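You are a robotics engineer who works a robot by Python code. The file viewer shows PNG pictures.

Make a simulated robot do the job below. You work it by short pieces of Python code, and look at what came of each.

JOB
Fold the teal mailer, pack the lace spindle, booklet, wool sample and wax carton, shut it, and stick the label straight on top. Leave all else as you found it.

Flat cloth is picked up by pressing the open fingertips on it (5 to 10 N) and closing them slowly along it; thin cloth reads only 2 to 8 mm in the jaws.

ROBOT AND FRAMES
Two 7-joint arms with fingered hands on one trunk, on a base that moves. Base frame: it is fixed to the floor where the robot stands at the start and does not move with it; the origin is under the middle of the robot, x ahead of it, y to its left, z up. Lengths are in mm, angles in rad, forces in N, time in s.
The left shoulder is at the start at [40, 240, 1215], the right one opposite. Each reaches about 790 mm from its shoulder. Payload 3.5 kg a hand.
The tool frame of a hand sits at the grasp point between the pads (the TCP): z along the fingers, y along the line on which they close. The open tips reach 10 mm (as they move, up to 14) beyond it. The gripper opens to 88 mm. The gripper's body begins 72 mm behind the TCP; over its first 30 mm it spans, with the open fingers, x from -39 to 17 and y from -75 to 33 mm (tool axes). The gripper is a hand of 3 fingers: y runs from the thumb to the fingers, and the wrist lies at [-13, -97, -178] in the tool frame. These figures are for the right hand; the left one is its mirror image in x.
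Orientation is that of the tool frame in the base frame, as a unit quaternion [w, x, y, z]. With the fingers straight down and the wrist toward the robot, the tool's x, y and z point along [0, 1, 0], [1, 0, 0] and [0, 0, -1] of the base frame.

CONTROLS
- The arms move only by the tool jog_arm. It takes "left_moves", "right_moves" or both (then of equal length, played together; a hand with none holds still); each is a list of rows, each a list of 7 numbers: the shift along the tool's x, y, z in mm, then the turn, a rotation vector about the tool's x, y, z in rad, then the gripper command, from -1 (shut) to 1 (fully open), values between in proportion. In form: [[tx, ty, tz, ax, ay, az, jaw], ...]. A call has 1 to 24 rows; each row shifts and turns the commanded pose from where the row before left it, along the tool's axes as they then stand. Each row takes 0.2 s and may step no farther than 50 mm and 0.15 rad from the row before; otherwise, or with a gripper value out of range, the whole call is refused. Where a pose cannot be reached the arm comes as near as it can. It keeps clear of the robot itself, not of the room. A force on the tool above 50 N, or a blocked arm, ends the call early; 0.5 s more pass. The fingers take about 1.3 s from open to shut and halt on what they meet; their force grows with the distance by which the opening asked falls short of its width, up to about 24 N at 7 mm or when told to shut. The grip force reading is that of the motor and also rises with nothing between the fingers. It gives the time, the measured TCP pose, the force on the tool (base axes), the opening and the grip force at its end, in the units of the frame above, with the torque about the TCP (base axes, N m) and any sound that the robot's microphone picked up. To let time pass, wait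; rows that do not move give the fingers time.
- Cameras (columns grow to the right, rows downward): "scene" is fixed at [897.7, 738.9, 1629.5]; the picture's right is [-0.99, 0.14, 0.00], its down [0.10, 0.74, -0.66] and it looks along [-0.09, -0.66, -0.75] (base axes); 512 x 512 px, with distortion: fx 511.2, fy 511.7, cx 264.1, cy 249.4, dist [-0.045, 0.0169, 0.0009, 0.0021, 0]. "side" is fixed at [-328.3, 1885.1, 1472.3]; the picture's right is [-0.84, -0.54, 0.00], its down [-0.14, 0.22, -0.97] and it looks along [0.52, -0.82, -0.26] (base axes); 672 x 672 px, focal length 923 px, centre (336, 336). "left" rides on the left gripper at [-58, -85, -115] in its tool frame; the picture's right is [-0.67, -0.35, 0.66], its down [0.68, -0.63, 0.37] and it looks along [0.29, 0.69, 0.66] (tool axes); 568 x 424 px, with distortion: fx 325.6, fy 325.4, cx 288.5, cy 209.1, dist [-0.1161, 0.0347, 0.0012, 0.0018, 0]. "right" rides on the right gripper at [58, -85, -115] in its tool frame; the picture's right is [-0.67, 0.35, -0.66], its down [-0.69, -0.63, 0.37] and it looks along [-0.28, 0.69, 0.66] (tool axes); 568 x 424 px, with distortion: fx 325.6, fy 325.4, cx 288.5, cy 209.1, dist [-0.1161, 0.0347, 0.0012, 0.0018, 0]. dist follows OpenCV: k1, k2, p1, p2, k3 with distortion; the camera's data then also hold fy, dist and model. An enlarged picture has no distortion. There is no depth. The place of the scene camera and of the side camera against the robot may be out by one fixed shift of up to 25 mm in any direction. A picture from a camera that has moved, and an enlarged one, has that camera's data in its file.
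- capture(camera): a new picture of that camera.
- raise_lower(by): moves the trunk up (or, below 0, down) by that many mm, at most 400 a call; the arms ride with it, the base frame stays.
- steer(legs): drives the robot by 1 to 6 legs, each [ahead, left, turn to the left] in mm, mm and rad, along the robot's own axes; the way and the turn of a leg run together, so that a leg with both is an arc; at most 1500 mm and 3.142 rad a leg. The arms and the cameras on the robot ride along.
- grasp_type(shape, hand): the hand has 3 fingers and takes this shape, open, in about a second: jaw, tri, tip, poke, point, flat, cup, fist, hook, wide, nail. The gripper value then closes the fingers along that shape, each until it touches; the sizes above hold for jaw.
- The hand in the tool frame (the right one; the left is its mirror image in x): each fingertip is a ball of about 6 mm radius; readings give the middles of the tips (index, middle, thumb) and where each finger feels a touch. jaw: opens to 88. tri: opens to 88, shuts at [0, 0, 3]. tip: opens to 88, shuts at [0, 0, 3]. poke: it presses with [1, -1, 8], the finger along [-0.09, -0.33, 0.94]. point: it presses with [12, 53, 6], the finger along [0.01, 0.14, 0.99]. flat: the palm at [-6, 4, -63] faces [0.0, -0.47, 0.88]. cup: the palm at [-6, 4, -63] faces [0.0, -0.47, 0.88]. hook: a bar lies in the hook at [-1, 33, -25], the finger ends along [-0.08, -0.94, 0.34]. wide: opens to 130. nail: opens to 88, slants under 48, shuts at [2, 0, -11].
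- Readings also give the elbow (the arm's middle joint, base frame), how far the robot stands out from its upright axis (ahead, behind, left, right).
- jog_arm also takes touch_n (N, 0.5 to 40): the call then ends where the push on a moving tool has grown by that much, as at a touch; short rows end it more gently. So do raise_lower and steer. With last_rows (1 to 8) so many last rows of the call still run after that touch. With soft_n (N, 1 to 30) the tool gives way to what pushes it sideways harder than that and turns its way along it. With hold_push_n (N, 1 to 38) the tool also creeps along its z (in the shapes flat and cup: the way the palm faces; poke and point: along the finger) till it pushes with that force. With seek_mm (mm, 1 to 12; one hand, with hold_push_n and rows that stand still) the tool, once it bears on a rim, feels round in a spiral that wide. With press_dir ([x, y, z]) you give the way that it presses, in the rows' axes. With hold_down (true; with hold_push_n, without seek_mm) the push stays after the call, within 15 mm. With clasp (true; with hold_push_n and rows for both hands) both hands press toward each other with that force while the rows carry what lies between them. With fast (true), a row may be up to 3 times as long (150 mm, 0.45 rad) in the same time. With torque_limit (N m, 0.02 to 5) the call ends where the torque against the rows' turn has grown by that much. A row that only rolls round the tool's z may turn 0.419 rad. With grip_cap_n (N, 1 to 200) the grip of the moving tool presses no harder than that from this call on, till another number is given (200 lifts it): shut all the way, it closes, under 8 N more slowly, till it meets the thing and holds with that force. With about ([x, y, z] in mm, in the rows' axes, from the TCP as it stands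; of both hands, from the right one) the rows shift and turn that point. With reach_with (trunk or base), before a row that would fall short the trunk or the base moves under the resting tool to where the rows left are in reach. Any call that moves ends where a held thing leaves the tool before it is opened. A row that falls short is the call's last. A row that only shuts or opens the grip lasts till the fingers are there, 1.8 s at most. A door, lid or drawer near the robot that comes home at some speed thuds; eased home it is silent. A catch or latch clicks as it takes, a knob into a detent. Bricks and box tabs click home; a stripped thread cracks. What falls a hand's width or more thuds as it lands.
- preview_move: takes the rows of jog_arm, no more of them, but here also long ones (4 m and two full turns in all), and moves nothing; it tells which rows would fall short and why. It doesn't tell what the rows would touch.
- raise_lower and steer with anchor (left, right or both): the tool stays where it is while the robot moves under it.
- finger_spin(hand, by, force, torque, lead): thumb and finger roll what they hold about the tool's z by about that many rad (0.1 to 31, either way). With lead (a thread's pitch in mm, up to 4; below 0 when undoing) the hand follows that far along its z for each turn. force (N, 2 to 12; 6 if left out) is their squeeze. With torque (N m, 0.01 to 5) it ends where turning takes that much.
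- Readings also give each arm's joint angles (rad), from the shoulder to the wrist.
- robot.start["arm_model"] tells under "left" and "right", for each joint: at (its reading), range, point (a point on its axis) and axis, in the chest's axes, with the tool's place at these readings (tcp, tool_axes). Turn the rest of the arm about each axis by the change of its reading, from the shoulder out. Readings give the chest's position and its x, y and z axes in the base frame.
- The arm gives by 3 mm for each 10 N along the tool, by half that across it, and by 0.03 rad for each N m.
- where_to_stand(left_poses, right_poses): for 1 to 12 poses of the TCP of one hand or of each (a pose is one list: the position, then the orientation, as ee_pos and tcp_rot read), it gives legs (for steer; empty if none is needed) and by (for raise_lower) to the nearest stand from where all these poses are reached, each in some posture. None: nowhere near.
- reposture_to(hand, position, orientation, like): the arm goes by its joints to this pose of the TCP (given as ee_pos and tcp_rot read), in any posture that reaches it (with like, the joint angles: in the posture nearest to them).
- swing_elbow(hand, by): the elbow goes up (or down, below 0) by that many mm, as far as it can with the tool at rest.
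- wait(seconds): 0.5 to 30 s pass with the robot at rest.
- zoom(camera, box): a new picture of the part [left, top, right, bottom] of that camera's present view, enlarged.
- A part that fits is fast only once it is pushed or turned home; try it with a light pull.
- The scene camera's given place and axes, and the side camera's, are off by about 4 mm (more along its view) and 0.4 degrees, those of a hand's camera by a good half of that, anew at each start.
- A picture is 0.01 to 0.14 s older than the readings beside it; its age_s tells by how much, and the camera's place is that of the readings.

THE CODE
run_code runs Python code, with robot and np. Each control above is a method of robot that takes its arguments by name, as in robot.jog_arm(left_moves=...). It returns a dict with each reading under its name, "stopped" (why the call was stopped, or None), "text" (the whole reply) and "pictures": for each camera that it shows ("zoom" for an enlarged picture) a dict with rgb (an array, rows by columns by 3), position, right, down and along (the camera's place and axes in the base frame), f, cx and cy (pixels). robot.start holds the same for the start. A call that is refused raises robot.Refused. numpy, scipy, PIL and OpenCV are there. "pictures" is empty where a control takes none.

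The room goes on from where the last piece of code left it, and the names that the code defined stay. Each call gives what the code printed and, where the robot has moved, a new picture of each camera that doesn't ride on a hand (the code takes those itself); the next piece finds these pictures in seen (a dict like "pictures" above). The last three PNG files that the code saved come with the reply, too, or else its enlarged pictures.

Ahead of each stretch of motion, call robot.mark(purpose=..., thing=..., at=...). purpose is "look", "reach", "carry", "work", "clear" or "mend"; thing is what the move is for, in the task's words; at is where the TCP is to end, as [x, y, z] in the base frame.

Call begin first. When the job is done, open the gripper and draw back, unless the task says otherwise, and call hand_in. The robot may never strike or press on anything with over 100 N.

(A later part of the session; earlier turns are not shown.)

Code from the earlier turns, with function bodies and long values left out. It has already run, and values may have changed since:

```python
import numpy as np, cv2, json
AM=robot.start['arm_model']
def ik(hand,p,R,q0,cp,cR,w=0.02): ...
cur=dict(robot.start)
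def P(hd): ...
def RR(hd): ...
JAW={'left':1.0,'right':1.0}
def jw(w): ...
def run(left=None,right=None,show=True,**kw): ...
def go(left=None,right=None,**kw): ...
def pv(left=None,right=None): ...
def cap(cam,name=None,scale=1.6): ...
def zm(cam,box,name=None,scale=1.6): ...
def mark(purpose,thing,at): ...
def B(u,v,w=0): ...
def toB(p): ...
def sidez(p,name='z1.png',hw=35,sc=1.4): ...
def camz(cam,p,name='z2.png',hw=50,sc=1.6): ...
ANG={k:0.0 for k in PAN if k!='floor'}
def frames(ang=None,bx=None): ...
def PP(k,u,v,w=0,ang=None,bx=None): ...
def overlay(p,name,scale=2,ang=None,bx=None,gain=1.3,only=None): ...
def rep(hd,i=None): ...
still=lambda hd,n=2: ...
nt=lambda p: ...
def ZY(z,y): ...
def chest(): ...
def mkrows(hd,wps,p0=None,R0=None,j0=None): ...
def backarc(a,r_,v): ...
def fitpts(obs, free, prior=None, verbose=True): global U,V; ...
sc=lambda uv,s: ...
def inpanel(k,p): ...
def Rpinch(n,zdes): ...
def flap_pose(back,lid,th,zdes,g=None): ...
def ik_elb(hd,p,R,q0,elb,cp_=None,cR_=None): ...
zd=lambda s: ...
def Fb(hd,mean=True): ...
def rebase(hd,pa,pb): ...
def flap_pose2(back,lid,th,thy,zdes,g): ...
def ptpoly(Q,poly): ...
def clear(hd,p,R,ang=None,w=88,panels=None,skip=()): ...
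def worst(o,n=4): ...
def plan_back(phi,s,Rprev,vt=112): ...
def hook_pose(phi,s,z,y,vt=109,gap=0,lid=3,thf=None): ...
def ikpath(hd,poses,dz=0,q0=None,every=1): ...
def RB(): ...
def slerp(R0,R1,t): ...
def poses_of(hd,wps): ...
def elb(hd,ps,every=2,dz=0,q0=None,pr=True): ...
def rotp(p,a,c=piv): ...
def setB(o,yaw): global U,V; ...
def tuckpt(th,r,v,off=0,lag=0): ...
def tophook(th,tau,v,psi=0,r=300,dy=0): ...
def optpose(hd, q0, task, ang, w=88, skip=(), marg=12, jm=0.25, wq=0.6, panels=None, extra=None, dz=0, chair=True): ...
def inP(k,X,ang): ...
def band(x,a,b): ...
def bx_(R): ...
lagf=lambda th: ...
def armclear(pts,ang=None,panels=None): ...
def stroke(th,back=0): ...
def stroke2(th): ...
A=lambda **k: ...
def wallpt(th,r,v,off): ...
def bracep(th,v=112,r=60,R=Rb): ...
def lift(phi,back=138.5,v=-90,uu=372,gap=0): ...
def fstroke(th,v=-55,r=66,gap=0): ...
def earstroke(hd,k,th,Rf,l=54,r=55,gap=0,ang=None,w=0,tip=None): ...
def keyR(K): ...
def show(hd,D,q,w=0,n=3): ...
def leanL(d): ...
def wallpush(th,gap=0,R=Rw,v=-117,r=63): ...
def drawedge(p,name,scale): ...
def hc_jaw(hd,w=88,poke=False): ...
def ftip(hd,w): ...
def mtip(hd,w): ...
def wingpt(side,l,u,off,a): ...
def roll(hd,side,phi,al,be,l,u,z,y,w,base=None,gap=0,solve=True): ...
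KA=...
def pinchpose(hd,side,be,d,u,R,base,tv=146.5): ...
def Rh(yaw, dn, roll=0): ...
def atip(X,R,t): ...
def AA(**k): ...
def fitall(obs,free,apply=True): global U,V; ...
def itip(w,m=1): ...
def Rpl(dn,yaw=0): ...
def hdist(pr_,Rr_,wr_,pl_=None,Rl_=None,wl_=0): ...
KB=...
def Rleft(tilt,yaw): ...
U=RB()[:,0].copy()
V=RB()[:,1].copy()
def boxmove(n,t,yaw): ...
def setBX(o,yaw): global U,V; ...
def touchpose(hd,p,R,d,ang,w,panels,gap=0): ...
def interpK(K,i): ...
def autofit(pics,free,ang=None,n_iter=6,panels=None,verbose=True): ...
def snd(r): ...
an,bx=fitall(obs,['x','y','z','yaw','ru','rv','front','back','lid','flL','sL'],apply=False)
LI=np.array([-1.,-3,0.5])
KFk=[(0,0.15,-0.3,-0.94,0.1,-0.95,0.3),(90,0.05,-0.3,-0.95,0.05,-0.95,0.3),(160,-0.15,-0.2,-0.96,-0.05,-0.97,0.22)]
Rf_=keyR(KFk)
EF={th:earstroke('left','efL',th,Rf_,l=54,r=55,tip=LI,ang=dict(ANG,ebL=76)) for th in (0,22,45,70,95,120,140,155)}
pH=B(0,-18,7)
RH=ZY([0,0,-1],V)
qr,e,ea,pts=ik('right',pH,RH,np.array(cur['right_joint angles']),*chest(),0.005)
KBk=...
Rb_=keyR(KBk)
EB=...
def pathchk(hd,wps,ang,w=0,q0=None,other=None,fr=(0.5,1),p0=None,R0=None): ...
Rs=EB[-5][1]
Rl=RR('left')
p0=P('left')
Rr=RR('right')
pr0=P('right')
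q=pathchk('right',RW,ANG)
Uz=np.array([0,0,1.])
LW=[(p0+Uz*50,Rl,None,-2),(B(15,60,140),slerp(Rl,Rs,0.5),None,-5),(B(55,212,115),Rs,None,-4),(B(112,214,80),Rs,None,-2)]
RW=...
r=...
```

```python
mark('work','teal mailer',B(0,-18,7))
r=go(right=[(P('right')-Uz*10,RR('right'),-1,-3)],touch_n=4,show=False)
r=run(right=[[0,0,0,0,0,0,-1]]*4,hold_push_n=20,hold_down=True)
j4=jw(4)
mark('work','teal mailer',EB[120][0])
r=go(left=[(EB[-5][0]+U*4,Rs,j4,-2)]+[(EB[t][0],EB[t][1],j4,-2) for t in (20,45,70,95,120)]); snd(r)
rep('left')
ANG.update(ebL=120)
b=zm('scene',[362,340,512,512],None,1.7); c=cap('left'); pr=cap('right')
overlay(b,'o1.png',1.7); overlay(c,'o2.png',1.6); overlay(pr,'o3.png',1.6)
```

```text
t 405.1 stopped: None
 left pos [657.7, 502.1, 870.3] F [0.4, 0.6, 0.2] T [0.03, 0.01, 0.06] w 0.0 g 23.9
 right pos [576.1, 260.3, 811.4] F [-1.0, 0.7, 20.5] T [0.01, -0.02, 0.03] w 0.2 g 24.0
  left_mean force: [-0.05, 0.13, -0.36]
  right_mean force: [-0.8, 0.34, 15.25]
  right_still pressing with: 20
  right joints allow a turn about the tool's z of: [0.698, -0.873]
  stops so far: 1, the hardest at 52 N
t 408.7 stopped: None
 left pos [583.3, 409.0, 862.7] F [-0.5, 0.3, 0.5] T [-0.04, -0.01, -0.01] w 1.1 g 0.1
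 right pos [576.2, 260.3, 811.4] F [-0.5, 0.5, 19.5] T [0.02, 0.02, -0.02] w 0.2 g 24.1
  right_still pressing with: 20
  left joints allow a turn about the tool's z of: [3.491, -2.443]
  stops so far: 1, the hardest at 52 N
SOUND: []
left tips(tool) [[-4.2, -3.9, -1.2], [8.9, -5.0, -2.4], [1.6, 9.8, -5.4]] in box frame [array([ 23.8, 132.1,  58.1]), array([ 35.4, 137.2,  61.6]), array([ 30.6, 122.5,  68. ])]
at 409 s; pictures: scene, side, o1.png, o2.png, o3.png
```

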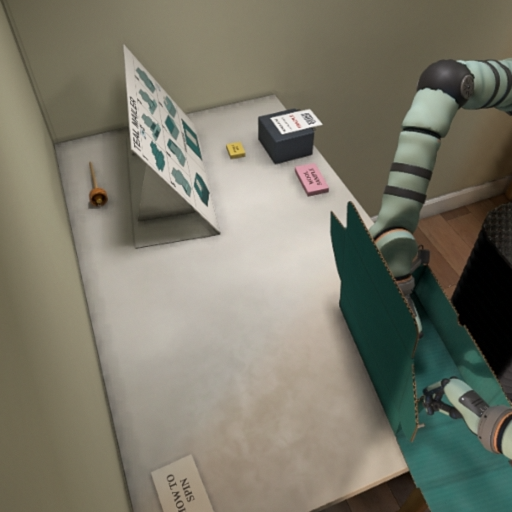

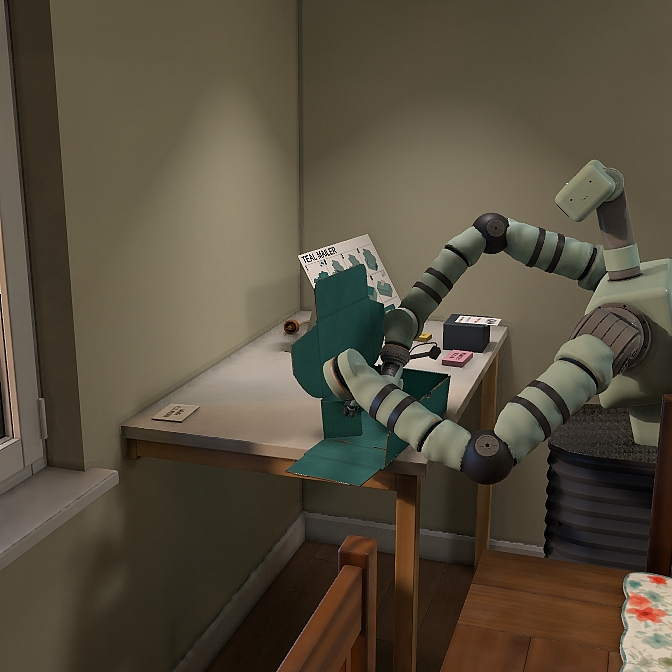

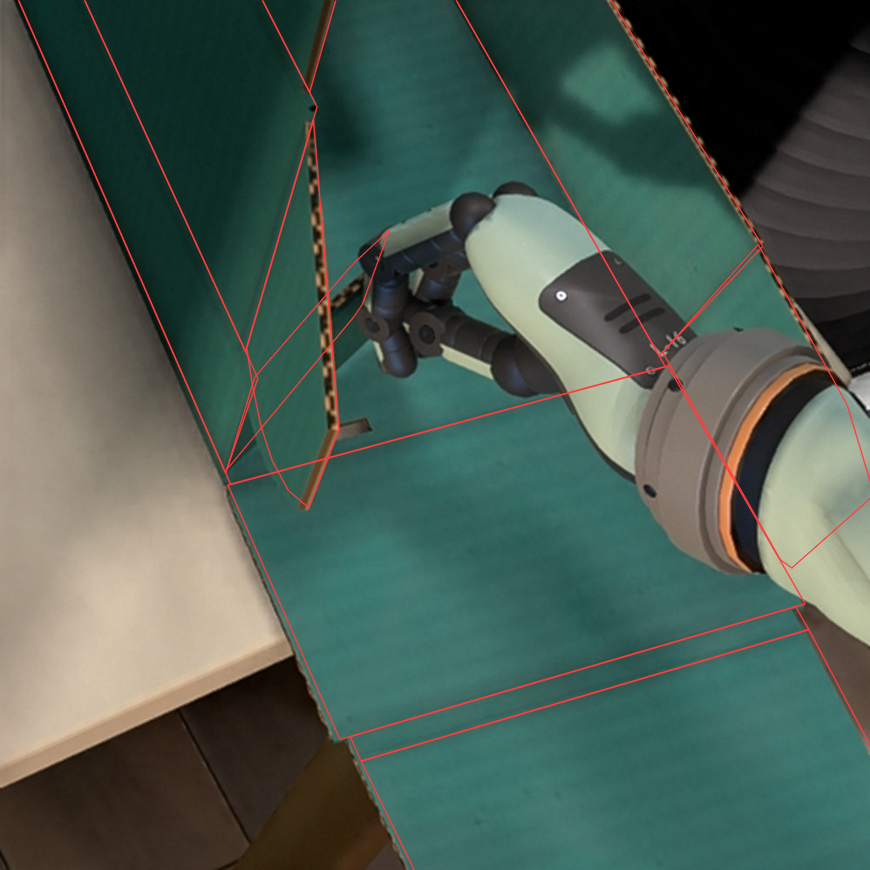

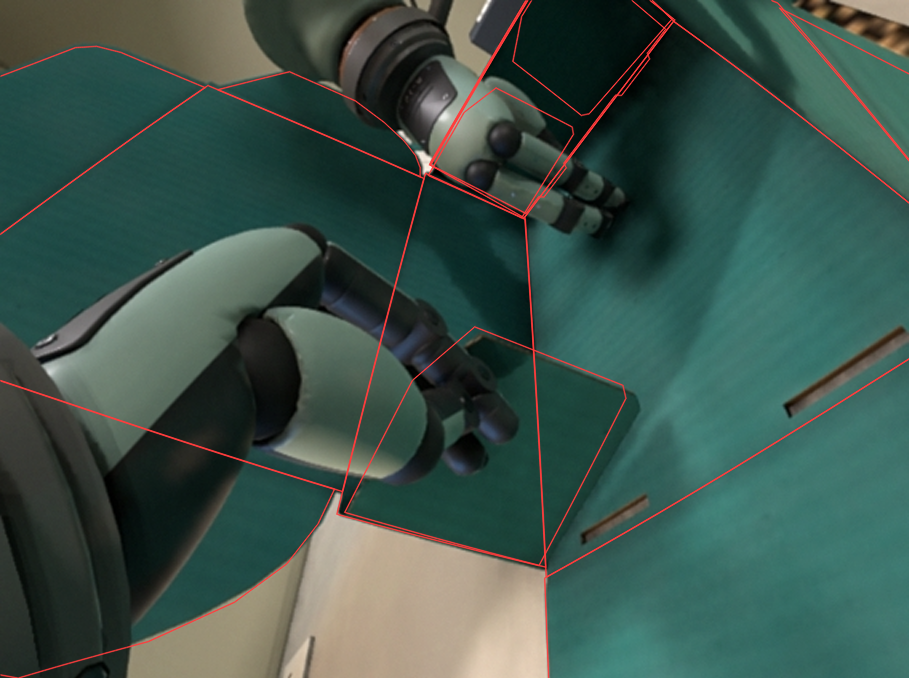

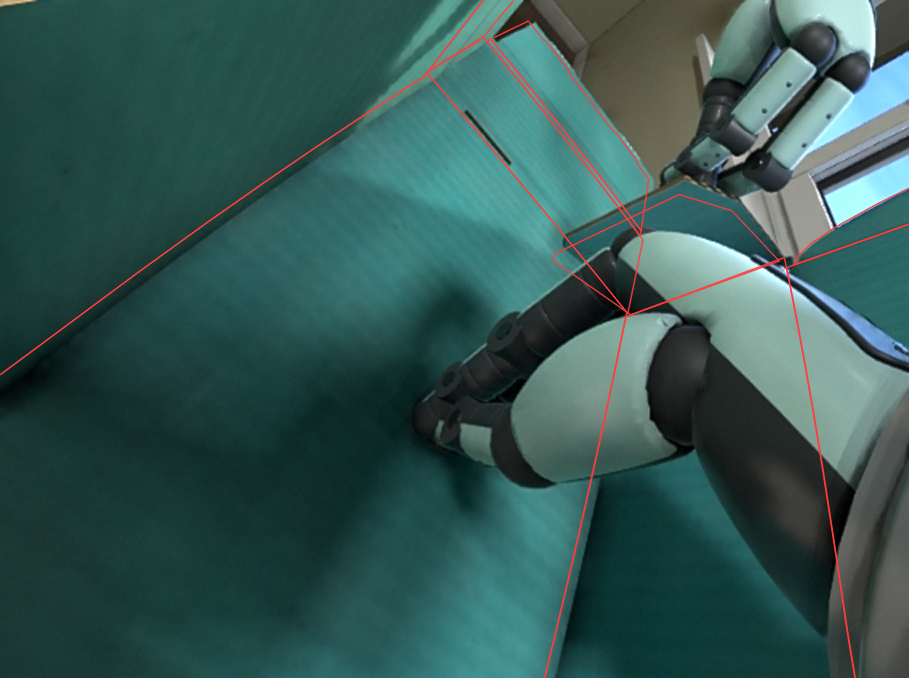

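```python
import inspect
rep('left'); rep('right')
p=cap('scene','s0.png',1.6)
print(type(p), p.keys() if hasattr(p,'keys') else None)
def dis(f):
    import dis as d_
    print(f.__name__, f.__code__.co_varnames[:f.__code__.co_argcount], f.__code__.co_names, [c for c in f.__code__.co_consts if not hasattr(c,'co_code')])
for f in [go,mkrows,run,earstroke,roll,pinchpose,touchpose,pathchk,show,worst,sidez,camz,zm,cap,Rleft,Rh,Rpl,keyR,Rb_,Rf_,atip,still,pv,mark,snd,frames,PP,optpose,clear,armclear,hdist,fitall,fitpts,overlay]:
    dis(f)
print(KA); print(KB)
```

```text
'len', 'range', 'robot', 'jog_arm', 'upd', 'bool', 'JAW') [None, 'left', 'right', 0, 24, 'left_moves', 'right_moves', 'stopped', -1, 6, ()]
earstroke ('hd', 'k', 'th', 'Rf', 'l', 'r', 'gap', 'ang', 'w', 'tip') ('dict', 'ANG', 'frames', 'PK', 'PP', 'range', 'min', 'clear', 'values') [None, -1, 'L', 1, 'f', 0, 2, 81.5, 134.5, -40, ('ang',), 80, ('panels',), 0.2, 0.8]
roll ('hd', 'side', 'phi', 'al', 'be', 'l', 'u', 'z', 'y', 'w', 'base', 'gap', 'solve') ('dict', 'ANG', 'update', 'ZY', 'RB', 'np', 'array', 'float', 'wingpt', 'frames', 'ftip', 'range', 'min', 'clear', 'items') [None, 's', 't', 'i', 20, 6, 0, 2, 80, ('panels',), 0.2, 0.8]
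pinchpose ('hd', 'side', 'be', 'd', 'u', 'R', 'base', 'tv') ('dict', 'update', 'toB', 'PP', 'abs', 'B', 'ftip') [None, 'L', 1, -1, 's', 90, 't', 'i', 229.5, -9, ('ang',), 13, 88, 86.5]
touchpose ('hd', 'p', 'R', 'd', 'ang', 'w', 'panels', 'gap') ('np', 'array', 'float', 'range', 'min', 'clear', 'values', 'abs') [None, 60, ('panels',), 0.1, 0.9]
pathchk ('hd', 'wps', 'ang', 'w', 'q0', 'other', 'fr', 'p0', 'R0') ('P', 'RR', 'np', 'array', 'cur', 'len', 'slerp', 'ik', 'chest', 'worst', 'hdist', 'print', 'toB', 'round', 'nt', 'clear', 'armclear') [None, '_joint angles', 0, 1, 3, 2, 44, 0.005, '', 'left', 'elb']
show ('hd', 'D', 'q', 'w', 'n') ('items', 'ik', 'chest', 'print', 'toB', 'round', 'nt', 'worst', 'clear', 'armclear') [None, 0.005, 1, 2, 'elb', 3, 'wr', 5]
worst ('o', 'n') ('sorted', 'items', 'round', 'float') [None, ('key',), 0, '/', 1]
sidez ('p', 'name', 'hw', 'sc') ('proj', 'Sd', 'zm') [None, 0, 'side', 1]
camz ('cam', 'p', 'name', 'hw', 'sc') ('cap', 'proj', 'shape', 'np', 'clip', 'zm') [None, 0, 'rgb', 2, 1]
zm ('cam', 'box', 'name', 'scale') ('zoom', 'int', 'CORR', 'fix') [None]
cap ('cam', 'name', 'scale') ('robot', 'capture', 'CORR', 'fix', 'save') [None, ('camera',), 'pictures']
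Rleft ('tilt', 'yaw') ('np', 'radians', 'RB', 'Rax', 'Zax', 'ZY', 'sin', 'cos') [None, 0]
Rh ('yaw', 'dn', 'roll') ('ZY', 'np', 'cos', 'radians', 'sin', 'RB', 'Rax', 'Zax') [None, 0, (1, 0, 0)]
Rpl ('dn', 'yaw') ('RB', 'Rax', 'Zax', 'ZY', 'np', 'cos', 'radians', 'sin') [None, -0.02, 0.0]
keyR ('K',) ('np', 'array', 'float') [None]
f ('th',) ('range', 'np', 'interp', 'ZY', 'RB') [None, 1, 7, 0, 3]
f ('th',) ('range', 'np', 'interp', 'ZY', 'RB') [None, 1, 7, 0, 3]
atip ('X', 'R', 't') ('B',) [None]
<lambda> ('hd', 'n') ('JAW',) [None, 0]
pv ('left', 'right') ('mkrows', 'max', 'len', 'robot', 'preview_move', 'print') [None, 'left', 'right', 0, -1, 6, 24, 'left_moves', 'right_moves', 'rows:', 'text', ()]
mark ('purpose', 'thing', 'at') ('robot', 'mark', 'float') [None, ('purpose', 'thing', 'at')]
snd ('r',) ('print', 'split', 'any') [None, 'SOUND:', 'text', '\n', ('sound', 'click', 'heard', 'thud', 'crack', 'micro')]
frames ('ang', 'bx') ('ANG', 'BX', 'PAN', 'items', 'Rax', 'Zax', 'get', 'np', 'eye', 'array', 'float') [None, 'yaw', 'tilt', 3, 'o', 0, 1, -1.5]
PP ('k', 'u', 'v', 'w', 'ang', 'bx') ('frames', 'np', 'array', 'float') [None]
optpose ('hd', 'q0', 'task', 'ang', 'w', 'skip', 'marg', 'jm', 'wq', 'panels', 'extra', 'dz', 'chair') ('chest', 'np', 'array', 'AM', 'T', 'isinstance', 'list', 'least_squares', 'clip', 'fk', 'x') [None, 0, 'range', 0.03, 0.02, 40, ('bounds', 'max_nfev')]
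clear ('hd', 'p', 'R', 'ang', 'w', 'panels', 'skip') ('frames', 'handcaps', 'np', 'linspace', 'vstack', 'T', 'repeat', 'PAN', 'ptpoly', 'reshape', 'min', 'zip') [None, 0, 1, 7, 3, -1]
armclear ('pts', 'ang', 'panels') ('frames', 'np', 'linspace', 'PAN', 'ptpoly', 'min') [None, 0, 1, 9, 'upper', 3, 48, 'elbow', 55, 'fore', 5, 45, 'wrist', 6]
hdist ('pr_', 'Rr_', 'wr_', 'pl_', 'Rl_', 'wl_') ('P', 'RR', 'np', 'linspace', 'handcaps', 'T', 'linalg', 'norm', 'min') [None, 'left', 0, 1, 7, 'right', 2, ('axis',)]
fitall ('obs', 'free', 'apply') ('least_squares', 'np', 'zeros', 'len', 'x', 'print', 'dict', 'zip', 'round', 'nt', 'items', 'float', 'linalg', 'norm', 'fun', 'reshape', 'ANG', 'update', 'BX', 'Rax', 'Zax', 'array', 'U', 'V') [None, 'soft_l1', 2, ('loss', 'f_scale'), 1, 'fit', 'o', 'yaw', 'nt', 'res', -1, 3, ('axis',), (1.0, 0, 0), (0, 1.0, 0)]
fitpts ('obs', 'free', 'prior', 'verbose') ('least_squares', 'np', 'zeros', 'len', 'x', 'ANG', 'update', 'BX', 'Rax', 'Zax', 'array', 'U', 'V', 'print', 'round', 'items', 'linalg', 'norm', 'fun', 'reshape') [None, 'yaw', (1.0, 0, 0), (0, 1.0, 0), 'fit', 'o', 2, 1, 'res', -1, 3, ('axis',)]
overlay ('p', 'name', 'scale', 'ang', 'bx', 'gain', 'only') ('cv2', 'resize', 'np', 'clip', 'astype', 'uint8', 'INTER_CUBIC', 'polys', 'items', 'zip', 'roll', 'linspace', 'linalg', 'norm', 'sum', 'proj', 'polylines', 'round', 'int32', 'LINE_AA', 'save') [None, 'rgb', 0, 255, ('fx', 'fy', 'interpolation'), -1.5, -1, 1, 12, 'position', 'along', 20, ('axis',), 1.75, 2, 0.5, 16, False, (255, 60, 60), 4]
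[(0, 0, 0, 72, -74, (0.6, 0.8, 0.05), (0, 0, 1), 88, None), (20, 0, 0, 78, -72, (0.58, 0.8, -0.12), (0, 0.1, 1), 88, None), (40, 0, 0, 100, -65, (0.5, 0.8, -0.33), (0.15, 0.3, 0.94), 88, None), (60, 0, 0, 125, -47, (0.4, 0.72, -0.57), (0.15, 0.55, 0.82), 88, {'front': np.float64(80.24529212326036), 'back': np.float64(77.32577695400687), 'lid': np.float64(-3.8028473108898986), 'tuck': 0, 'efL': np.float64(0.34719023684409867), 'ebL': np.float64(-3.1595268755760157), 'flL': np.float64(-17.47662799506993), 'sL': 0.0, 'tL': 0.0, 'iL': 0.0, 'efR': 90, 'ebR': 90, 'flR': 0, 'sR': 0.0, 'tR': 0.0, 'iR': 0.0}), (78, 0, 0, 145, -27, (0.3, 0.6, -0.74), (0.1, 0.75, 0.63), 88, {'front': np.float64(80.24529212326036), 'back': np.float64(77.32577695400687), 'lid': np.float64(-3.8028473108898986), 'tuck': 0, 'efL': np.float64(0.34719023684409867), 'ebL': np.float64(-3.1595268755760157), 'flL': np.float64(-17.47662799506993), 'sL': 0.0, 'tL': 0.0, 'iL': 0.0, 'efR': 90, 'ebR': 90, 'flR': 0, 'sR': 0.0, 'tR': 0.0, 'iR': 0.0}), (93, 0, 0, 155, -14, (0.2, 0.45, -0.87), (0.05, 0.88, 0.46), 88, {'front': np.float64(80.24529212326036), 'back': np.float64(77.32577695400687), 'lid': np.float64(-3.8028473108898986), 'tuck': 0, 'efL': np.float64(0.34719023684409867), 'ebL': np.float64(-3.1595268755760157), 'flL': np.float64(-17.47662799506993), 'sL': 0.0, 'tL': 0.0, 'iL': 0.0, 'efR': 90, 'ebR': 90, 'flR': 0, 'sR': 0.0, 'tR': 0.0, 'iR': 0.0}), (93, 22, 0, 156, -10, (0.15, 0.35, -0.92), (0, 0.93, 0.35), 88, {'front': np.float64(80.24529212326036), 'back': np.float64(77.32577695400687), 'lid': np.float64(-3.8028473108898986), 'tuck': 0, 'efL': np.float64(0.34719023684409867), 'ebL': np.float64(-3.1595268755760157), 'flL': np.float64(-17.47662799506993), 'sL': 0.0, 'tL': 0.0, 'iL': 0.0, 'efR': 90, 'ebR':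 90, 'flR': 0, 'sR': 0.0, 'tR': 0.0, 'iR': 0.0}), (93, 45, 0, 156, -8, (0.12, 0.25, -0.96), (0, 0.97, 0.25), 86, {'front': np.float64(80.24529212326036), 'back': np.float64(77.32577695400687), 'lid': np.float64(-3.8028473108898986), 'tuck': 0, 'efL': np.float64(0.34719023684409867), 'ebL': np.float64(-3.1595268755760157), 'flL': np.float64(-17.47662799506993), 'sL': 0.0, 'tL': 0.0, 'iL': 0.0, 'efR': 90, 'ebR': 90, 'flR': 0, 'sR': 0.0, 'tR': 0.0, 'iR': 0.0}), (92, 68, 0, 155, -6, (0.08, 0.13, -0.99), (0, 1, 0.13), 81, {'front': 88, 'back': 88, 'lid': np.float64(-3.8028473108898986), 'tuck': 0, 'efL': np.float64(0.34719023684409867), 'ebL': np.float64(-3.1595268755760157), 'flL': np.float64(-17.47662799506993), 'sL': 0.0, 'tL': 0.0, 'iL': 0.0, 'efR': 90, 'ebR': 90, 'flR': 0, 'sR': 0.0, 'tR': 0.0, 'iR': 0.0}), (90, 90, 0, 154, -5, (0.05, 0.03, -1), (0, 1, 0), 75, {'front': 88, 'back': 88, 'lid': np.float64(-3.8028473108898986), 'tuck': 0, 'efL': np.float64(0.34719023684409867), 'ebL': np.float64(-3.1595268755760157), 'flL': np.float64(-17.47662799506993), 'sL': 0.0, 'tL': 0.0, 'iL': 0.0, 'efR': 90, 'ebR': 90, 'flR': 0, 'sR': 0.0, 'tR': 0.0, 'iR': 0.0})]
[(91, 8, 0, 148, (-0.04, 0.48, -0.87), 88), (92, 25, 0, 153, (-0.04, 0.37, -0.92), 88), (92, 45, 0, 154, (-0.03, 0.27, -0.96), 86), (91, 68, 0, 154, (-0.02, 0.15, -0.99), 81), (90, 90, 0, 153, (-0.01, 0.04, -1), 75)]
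at 409 s; pictures: s0.png
```

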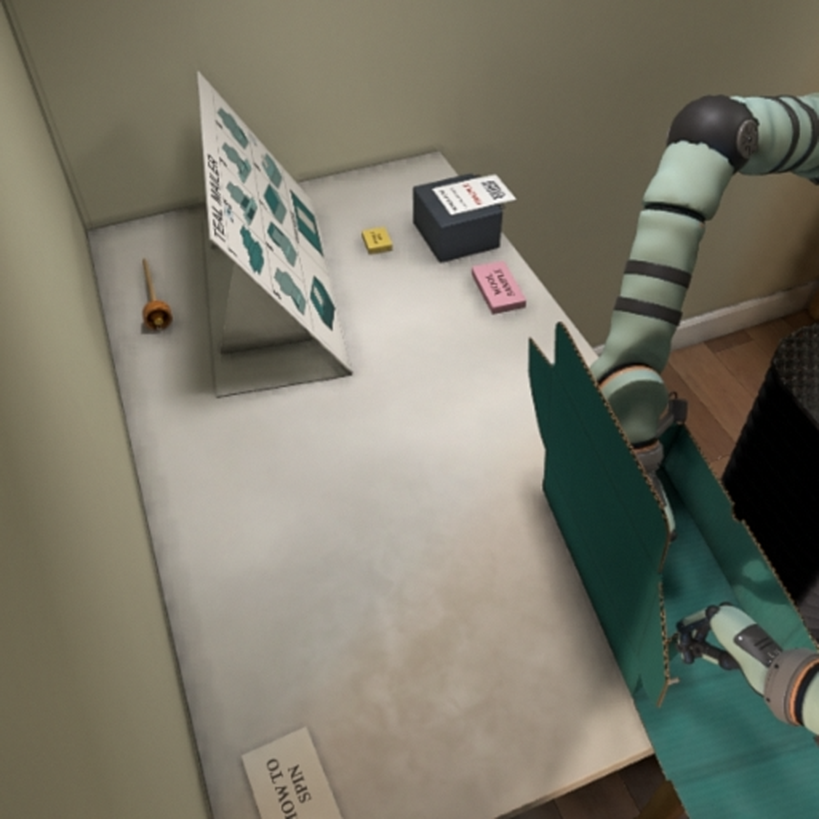

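```python
rep('left'); rep('right')
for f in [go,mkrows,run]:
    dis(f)
Sd=cap('side','side0.png',1.4)
overlay(Sd,'ov.png',scale=2)
sidez(B(0,100,60),'z1.png',hw=110,sc=1.4)
print(JAW)
print(EB[140][1].round(2), EB[155][1].round(2))
```

```text
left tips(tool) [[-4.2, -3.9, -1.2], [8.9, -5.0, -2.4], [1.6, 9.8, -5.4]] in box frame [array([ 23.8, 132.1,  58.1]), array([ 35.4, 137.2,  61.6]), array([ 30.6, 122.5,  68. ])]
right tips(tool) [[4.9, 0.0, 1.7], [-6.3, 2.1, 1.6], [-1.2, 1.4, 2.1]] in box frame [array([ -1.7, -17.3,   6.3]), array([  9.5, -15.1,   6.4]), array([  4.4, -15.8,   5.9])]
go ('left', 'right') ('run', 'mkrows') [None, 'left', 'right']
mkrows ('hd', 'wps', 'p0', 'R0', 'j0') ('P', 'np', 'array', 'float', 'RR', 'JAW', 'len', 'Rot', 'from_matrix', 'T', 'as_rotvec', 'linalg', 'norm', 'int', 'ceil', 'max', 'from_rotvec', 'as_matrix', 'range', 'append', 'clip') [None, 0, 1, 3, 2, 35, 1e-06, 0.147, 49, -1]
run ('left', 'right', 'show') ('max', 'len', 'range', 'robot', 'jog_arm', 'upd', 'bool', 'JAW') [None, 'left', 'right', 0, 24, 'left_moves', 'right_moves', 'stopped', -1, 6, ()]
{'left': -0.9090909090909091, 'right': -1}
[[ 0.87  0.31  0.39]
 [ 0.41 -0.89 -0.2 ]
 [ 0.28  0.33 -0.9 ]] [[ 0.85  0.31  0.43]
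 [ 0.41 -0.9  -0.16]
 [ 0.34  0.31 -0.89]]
at 409 s; pictures: side0.png, ov.png, z1.png
```

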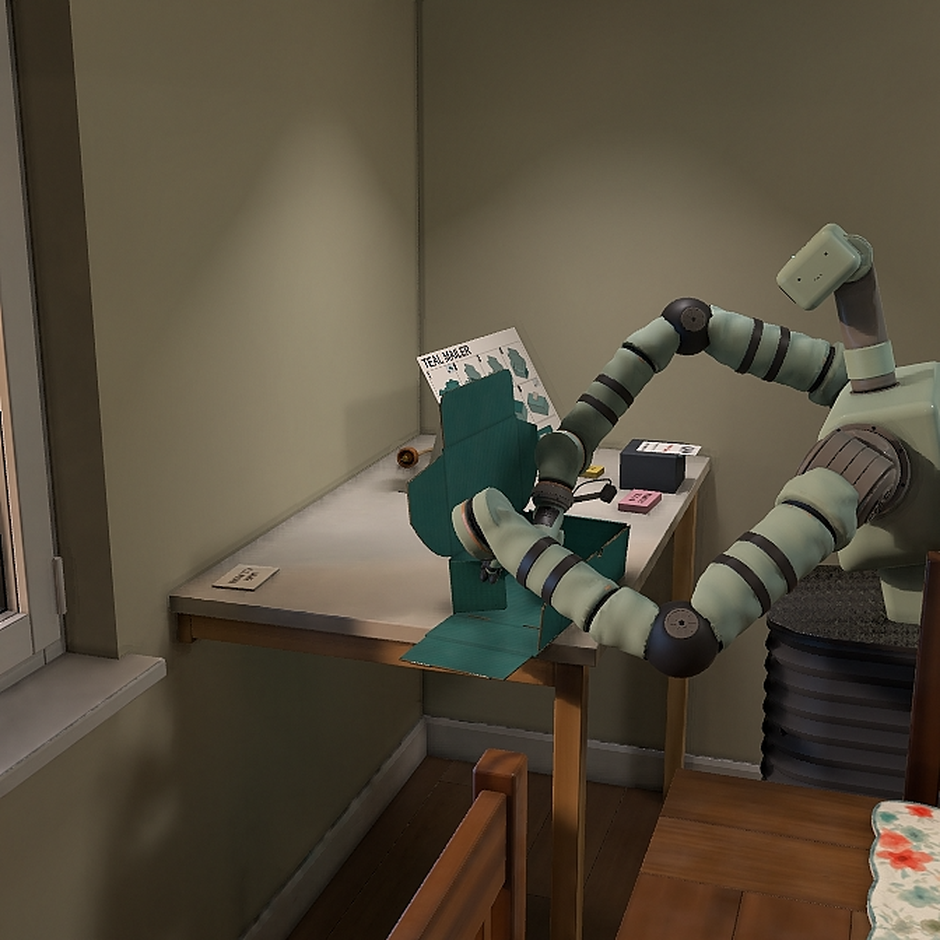

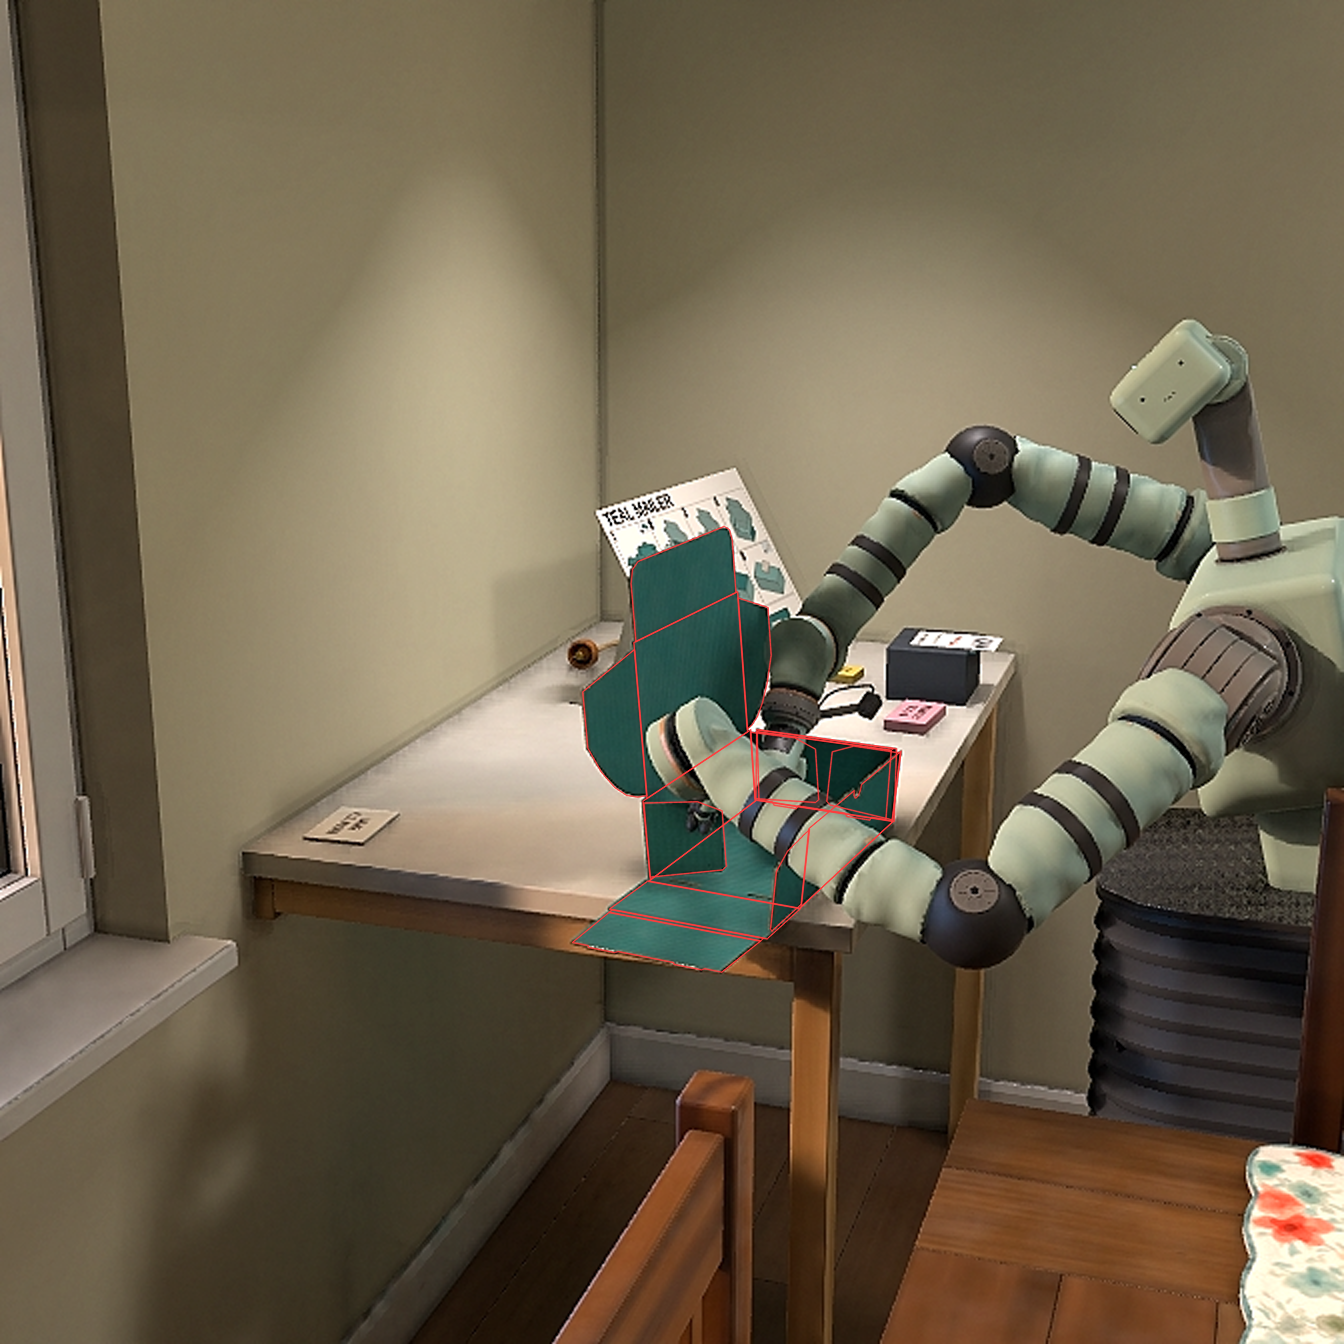

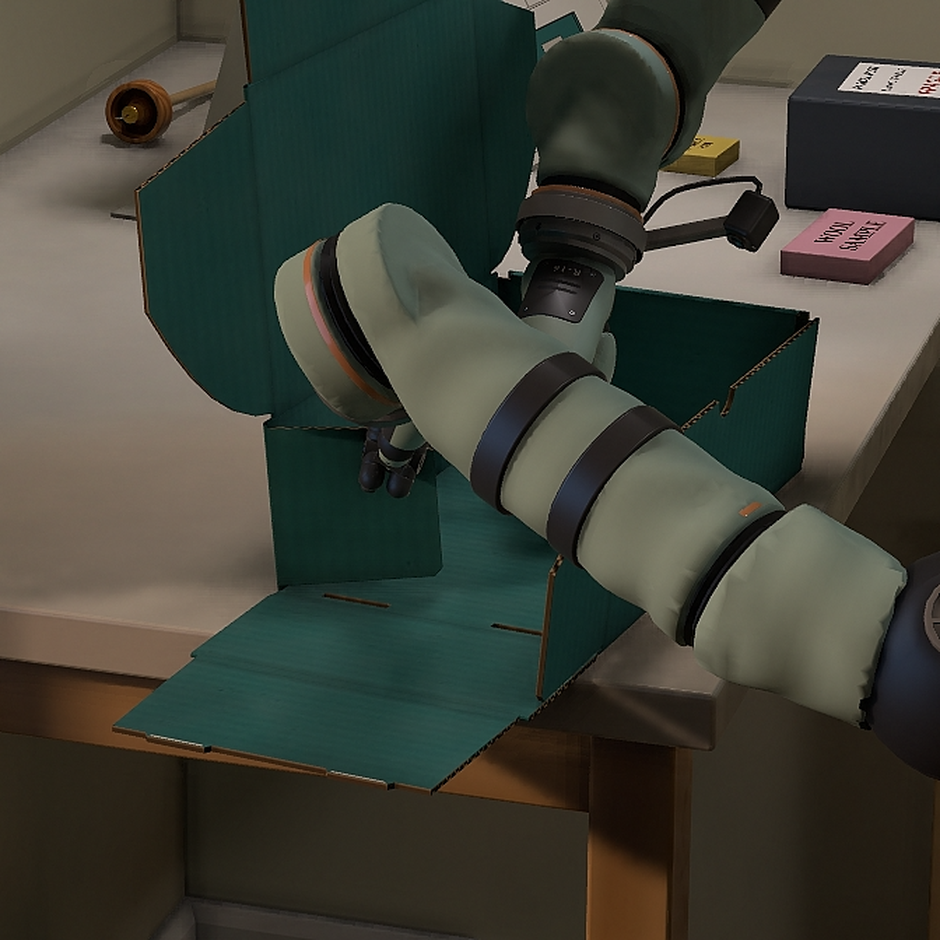

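```python
mark('work','teal mailer: left back ear',EB[155][0])
r=go(left=[(EB[140][0],EB[140][1],jw(4),12),(EB[155][0],EB[155][1],jw(4),10)],touch_n=4)
rep('left'); snd(r)
Sd=cap('side')
sidez(B(30,110,50),'z1.png',hw=70,sc=1.4)
pl=cap('left','l.png',1.6)
overlay(pl,'ovl.png',scale=2,ang=A(ebL=148))
```

```text
t 410.9 stopped: None
 left pos [602.2, 371.0, 862.4] F [-0.9, 0.3, -0.1] T [0.01, 0.0, 0.0] w 1.1 g 0.0
 right pos [576.2, 260.3, 811.4] F [-1.1, 0.0, 18.6] T [0.02, 0.0, -0.02] w 0.2 g 24.0
  right_still pressing with: 20
  left joints allow a turn about the tool's z of: [3.665, -2.793]
  stops so far: 1, the hardest at 52 N
left tips(tool) [[-4.2, -3.9, -1.2], [8.9, -5.0, -2.4], [1.6, 9.8, -5.4]] in box frame [array([37.8, 91.9, 57.4]), array([48.7, 97.3, 62.5]), array([44. , 81.9, 67.4])]
SOUND: []
at 411 s; pictures: scene, side, z1.png, l.png, ovl.png
```

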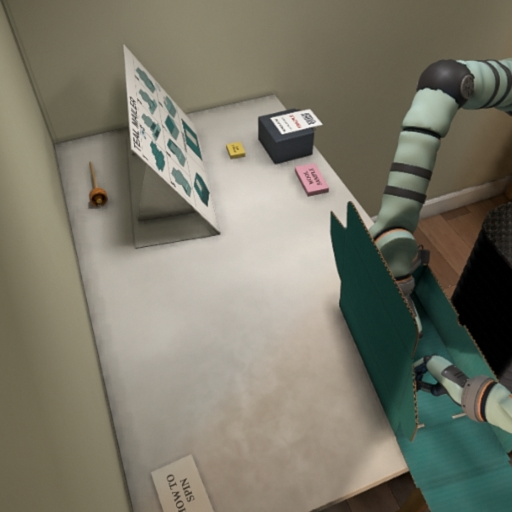

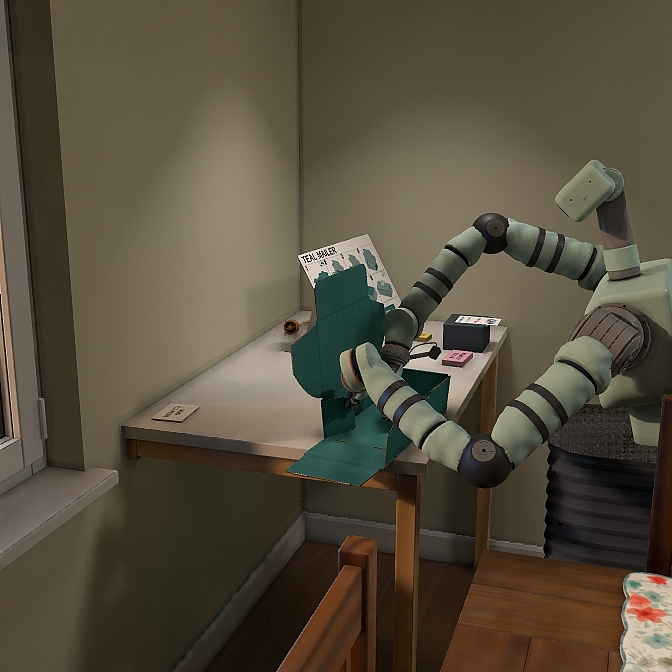

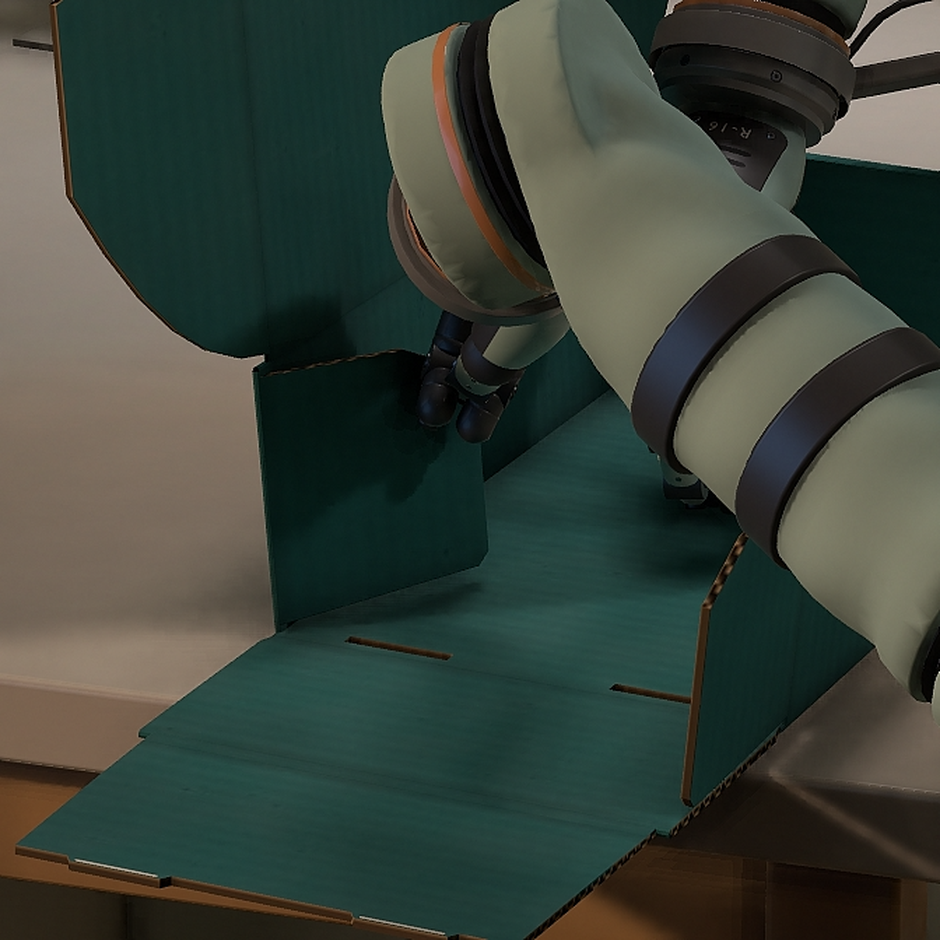

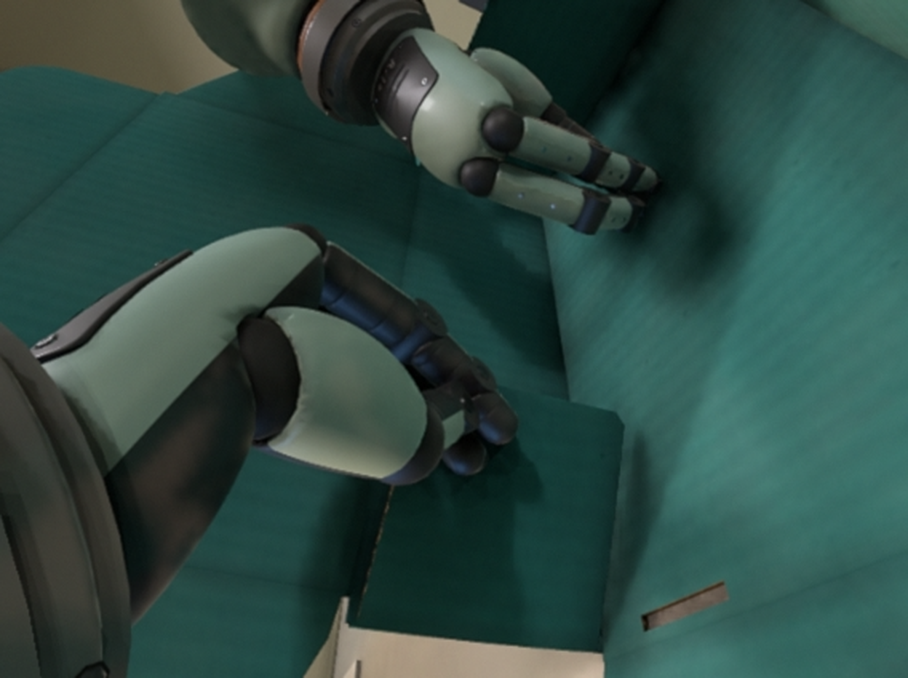

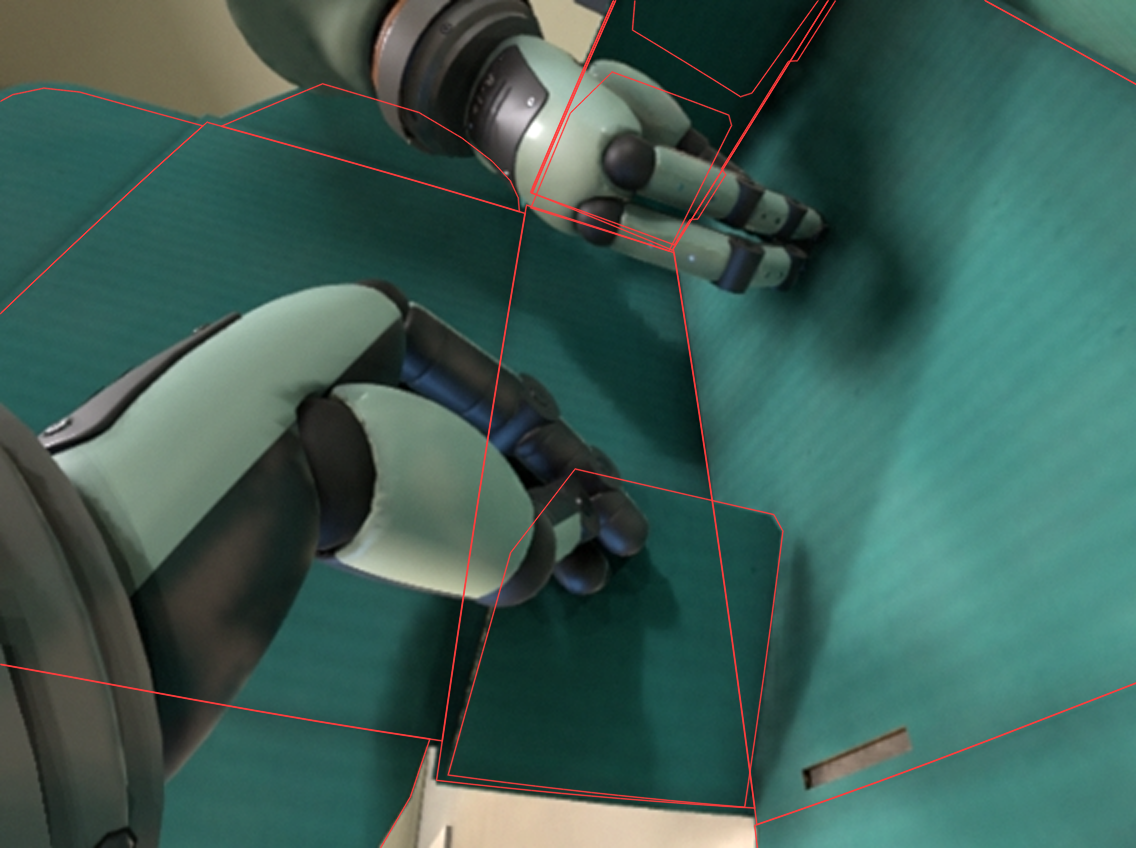

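```python
ANG['ebL']=148
for k,v in EF.items(): print(k, toB(v[0]).round(1), v[1][:,2].round(2), v[1][:,1].round(2))
Z=np.array([0,0,1.])
p0=P('left')
w1=(p0+Z*48+ (B(-8,6,0)-B(0,0,0)), slerp(RR('left'),EF[0][1],0.1), jw(4), 20)
w2=(B(-55,165,112), slerp(RR('left'),EF[0][1],0.65), jw(4), 35)
w3=(EF[0][0]+Z*48+(B(-6,0,0)-B(0,0,0)), EF[0][1], jw(4), 35)
w4=(EF[0][0]+(B(-4,0,0)-B(0,0,0)), EF[0][1], jw(4), 20)
pathchk('left',[w1],A(ebL=148),w=0)
pathchk('left',[w1,w2,w3,w4],A(ebL=76),w=0, other=True) if False else pathchk('left',[w1,w2,w3,w4],A(ebL=76),w=0)
for k in [22,45,70,95,120,140,155]:
    print(k, worst(clear('left',EF[k][0],EF[k][1],A(ebL=76,efL=k),w=0)), round(hdist(P('right'),RR('right'),0,EF[k][0],EF[k][1],0),1) if not isinstance(hdist(P('right'),RR('right'),0,EF[k][0],EF[k][1],0),tuple) else hdist(P('right'),RR('right'),0,EF[k][0],EF[k][1],0))
pv(left=[w1,w2,w3,w4])
```

```text
0 [-107.9  186.    52.9] [ 0.19 -0.28 -0.94] [ 0.21 -0.92  0.32]
22 [-91.6 192.9  54.2] [ 0.16 -0.28 -0.95] [ 0.2  -0.93  0.31]
45 [-69.6 192.9  56.1] [ 0.14 -0.29 -0.95] [ 0.19 -0.93  0.31]
70 [-44.9 179.2  58.1] [ 0.11 -0.29 -0.95] [ 0.18 -0.94  0.31]
95 [-29.  154.5  59.4] [ 0.07 -0.29 -0.96] [ 0.16 -0.94  0.3 ]
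120 [-25.5 127.3  59.5] [-0.   -0.26 -0.96] [ 0.13 -0.96  0.26]
140 [-33.2 104.9  58.8] [-0.06 -0.24 -0.97] [ 0.1  -0.97  0.23]
155 [-45.5  90.6  57.6] [-0.11 -0.22 -0.97] [ 0.08 -0.97  0.22]
[39. 92. 83.] 0.0 [ 0.78  0.84 -0.11  1.71  1.98 -1.46 -0.59] elb [373. 452.] 896 [('m3/ebL', 5.3), ('i3/ebL', 11.3)] [('fore/efL', 74.6)] 
[ 35.  95. 107.] 0.0 [ 0.82  0.89 -0.1   1.72  2.04 -1.49 -0.54] elb [379. 459.] 911 [('m3/ebL', 27.6), ('t3/ebL', 30.3)] [('wrist/flL', 80.8)] 
[39. 92. 83.] 0.0 [ 0.78  0.84 -0.11  1.71  1.98 -1.46 -0.59] elb [373. 452.] 896 [('t2/ebL', 28.6), ('t1/ebL', 30.3)] [('wrist/ebL', 73.8)] 
[ 35.  95. 107.] 0.0 [ 0.82  0.89 -0.1   1.72  2.04 -1.49 -0.54] elb [379. 459.] 911 [('m3/lid', 38.0), ('m2/lid', 39.2)] [('wrist/flL', 80.8)] 
[-10. 130. 109.] 0.0 [ 0.71  1.   -0.02  1.77  2.25 -1.58 -0.55] elb [348. 491.] 921 [('t3/ebL', 36.5), ('m3/ebL', 43.5)] [('wrist/efL', 100.3)] 
[-55. 165. 112.] 0.0 [ 0.57  1.1   0.08  1.79  2.46 -1.67 -0.57] elb [314. 517.] 934 [('t3/efL', 36.6), ('i3/efL', 37.2)] [('wrist/efL', 113.2)] 
[-84. 175. 106.] 0.0 [ 0.47  1.14  0.14  1.83  2.55 -1.71 -0.58] elb [292. 528.] 938 [('t3/efL', 17.9), ('i3/efL', 21.0)] [('wrist/efL', 115.0)] 
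[-114.  186.  101.] 0.0 [ 0.37  1.17  0.2   1.86  2.64 -1.76 -0.59] elb [269. 538.] 942 [('m3/efL', 22.7), ('t3/efL', 26.3)] [('wrist/efL', 119.4)] 
[-113.  186.   77.] 0.0 [ 0.35  1.12  0.19  1.85  2.59 -1.76 -0.63] elb [265. 532.] 927 [('m3/efL', 7.6), ('m2/efL', 14.0)] [('wrist/efL', 99.0)] 
[-112.  186.   53.] 0.0 [ 0.33  1.08  0.17  1.83  2.54 -1.76 -0.67] elb [262. 526.] 913 [('m2/efL', 4.3), ('m3/efL', 5.6)] [('wrist/efL', 79.9)] 
Traceback (most recent call last):
  File "code197", line 12, in <module>
    print(k, worst(clear('left',EF[k][0],EF[k][1],A(ebL=76,efL=k),w=0)), round(hdist(P('right'),RR('right'),0,EF[k][0],EF[k][1],0),1) if not isinstance(hdist(P('right'),RR('right'),0,EF[k][0],EF[k][1],0),tuple) else hdist(P('right'),RR('right'),0,EF[k][0],EF[k][1],0))
                                                                         ~~~~~^^^^^^^^^^^^^^^^^^^^^^^^^^^^^^^^^^^^^^^^^^^^^^^^^^^^^^^
TypeError: type dict doesn't define __round__ method
at 411 s; pictures: none, as the robot has not moved
```

```python
for k in [22,45,70,95,120,140,155]:
    print(k, worst(clear('left',EF[k][0],EF[k][1],A(ebL=76,efL=k),w=0)), worst(hdist(P('right'),RR('right'),0,EF[k][0],EF[k][1],0),2))
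print([j['range'] for j in robot.start['arm_model']['left']['joints']] if 'joints' in robot.start['arm_model']['left'] else AM['left'].keys())
pv(left=[w1,w2,w3,w4]+[(EF[k][0],EF[k][1],jw(4),30) for k in [22,45,70,95,120,140,155]])
```

```text
22 [('m2/efL', 0.1), ('m3/efL', 2.1), ('m1/efL', 9.1), ('i2/efL', 16.4)] [('i1/m1', 165.2), ('i1/m2', 166.2)]
45 [('m2/efL', 0.1), ('m3/efL', 2.5), ('m1/efL', 9.2), ('i2/efL', 12.4)] [('i1/m1', 157.0), ('i1/m2', 158.0)]
70 [('m2/efL', 0.1), ('m3/efL', 1.8), ('i2/efL', 5.5), ('i3/efL', 7.5)] [('i1/m1', 137.6), ('i1/m2', 138.6)]
95 [('i2/efL', 0.2), ('i3/efL', 1.9), ('m2/efL', 2.1), ('m3/efL', 3.1)] [('i1/m1', 110.6), ('i1/m2', 111.6)]
120 [('i2/efL', 0.1), ('i3/efL', 1.3), ('m2/efL', 7.9), ('m3/efL', 8.9)] [('i1/m1', 81.2), ('p1/m1', 82.0)]
140 [('i2/efL', 0.1), ('i3/efL', 1.1), ('m2/efL', 11.8), ('m3/efL', 12.8)] [('i1/m1', 58.2), ('p1/m1', 59.0)]
155 [('i2/efL', 0.1), ('i3/efL', 1.1), ('t3/efL', 13.1), ('m2/efL', 13.6)] [('i1/m1', 46.6), ('p1/m1', 47.5)]
dict_keys(['at', 'range', 'point', 'axis', 'slides', 'tcp', 'tool_axes'])
19 rows: every row is in reach
left fingertips at the last pose, as now bent (base frame): [[511.0, 367.0, 861.0], [524.0, 369.0, 861.0], [517.0, 354.0, 868.0]]
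at 411 s; pictures: scene, side
```

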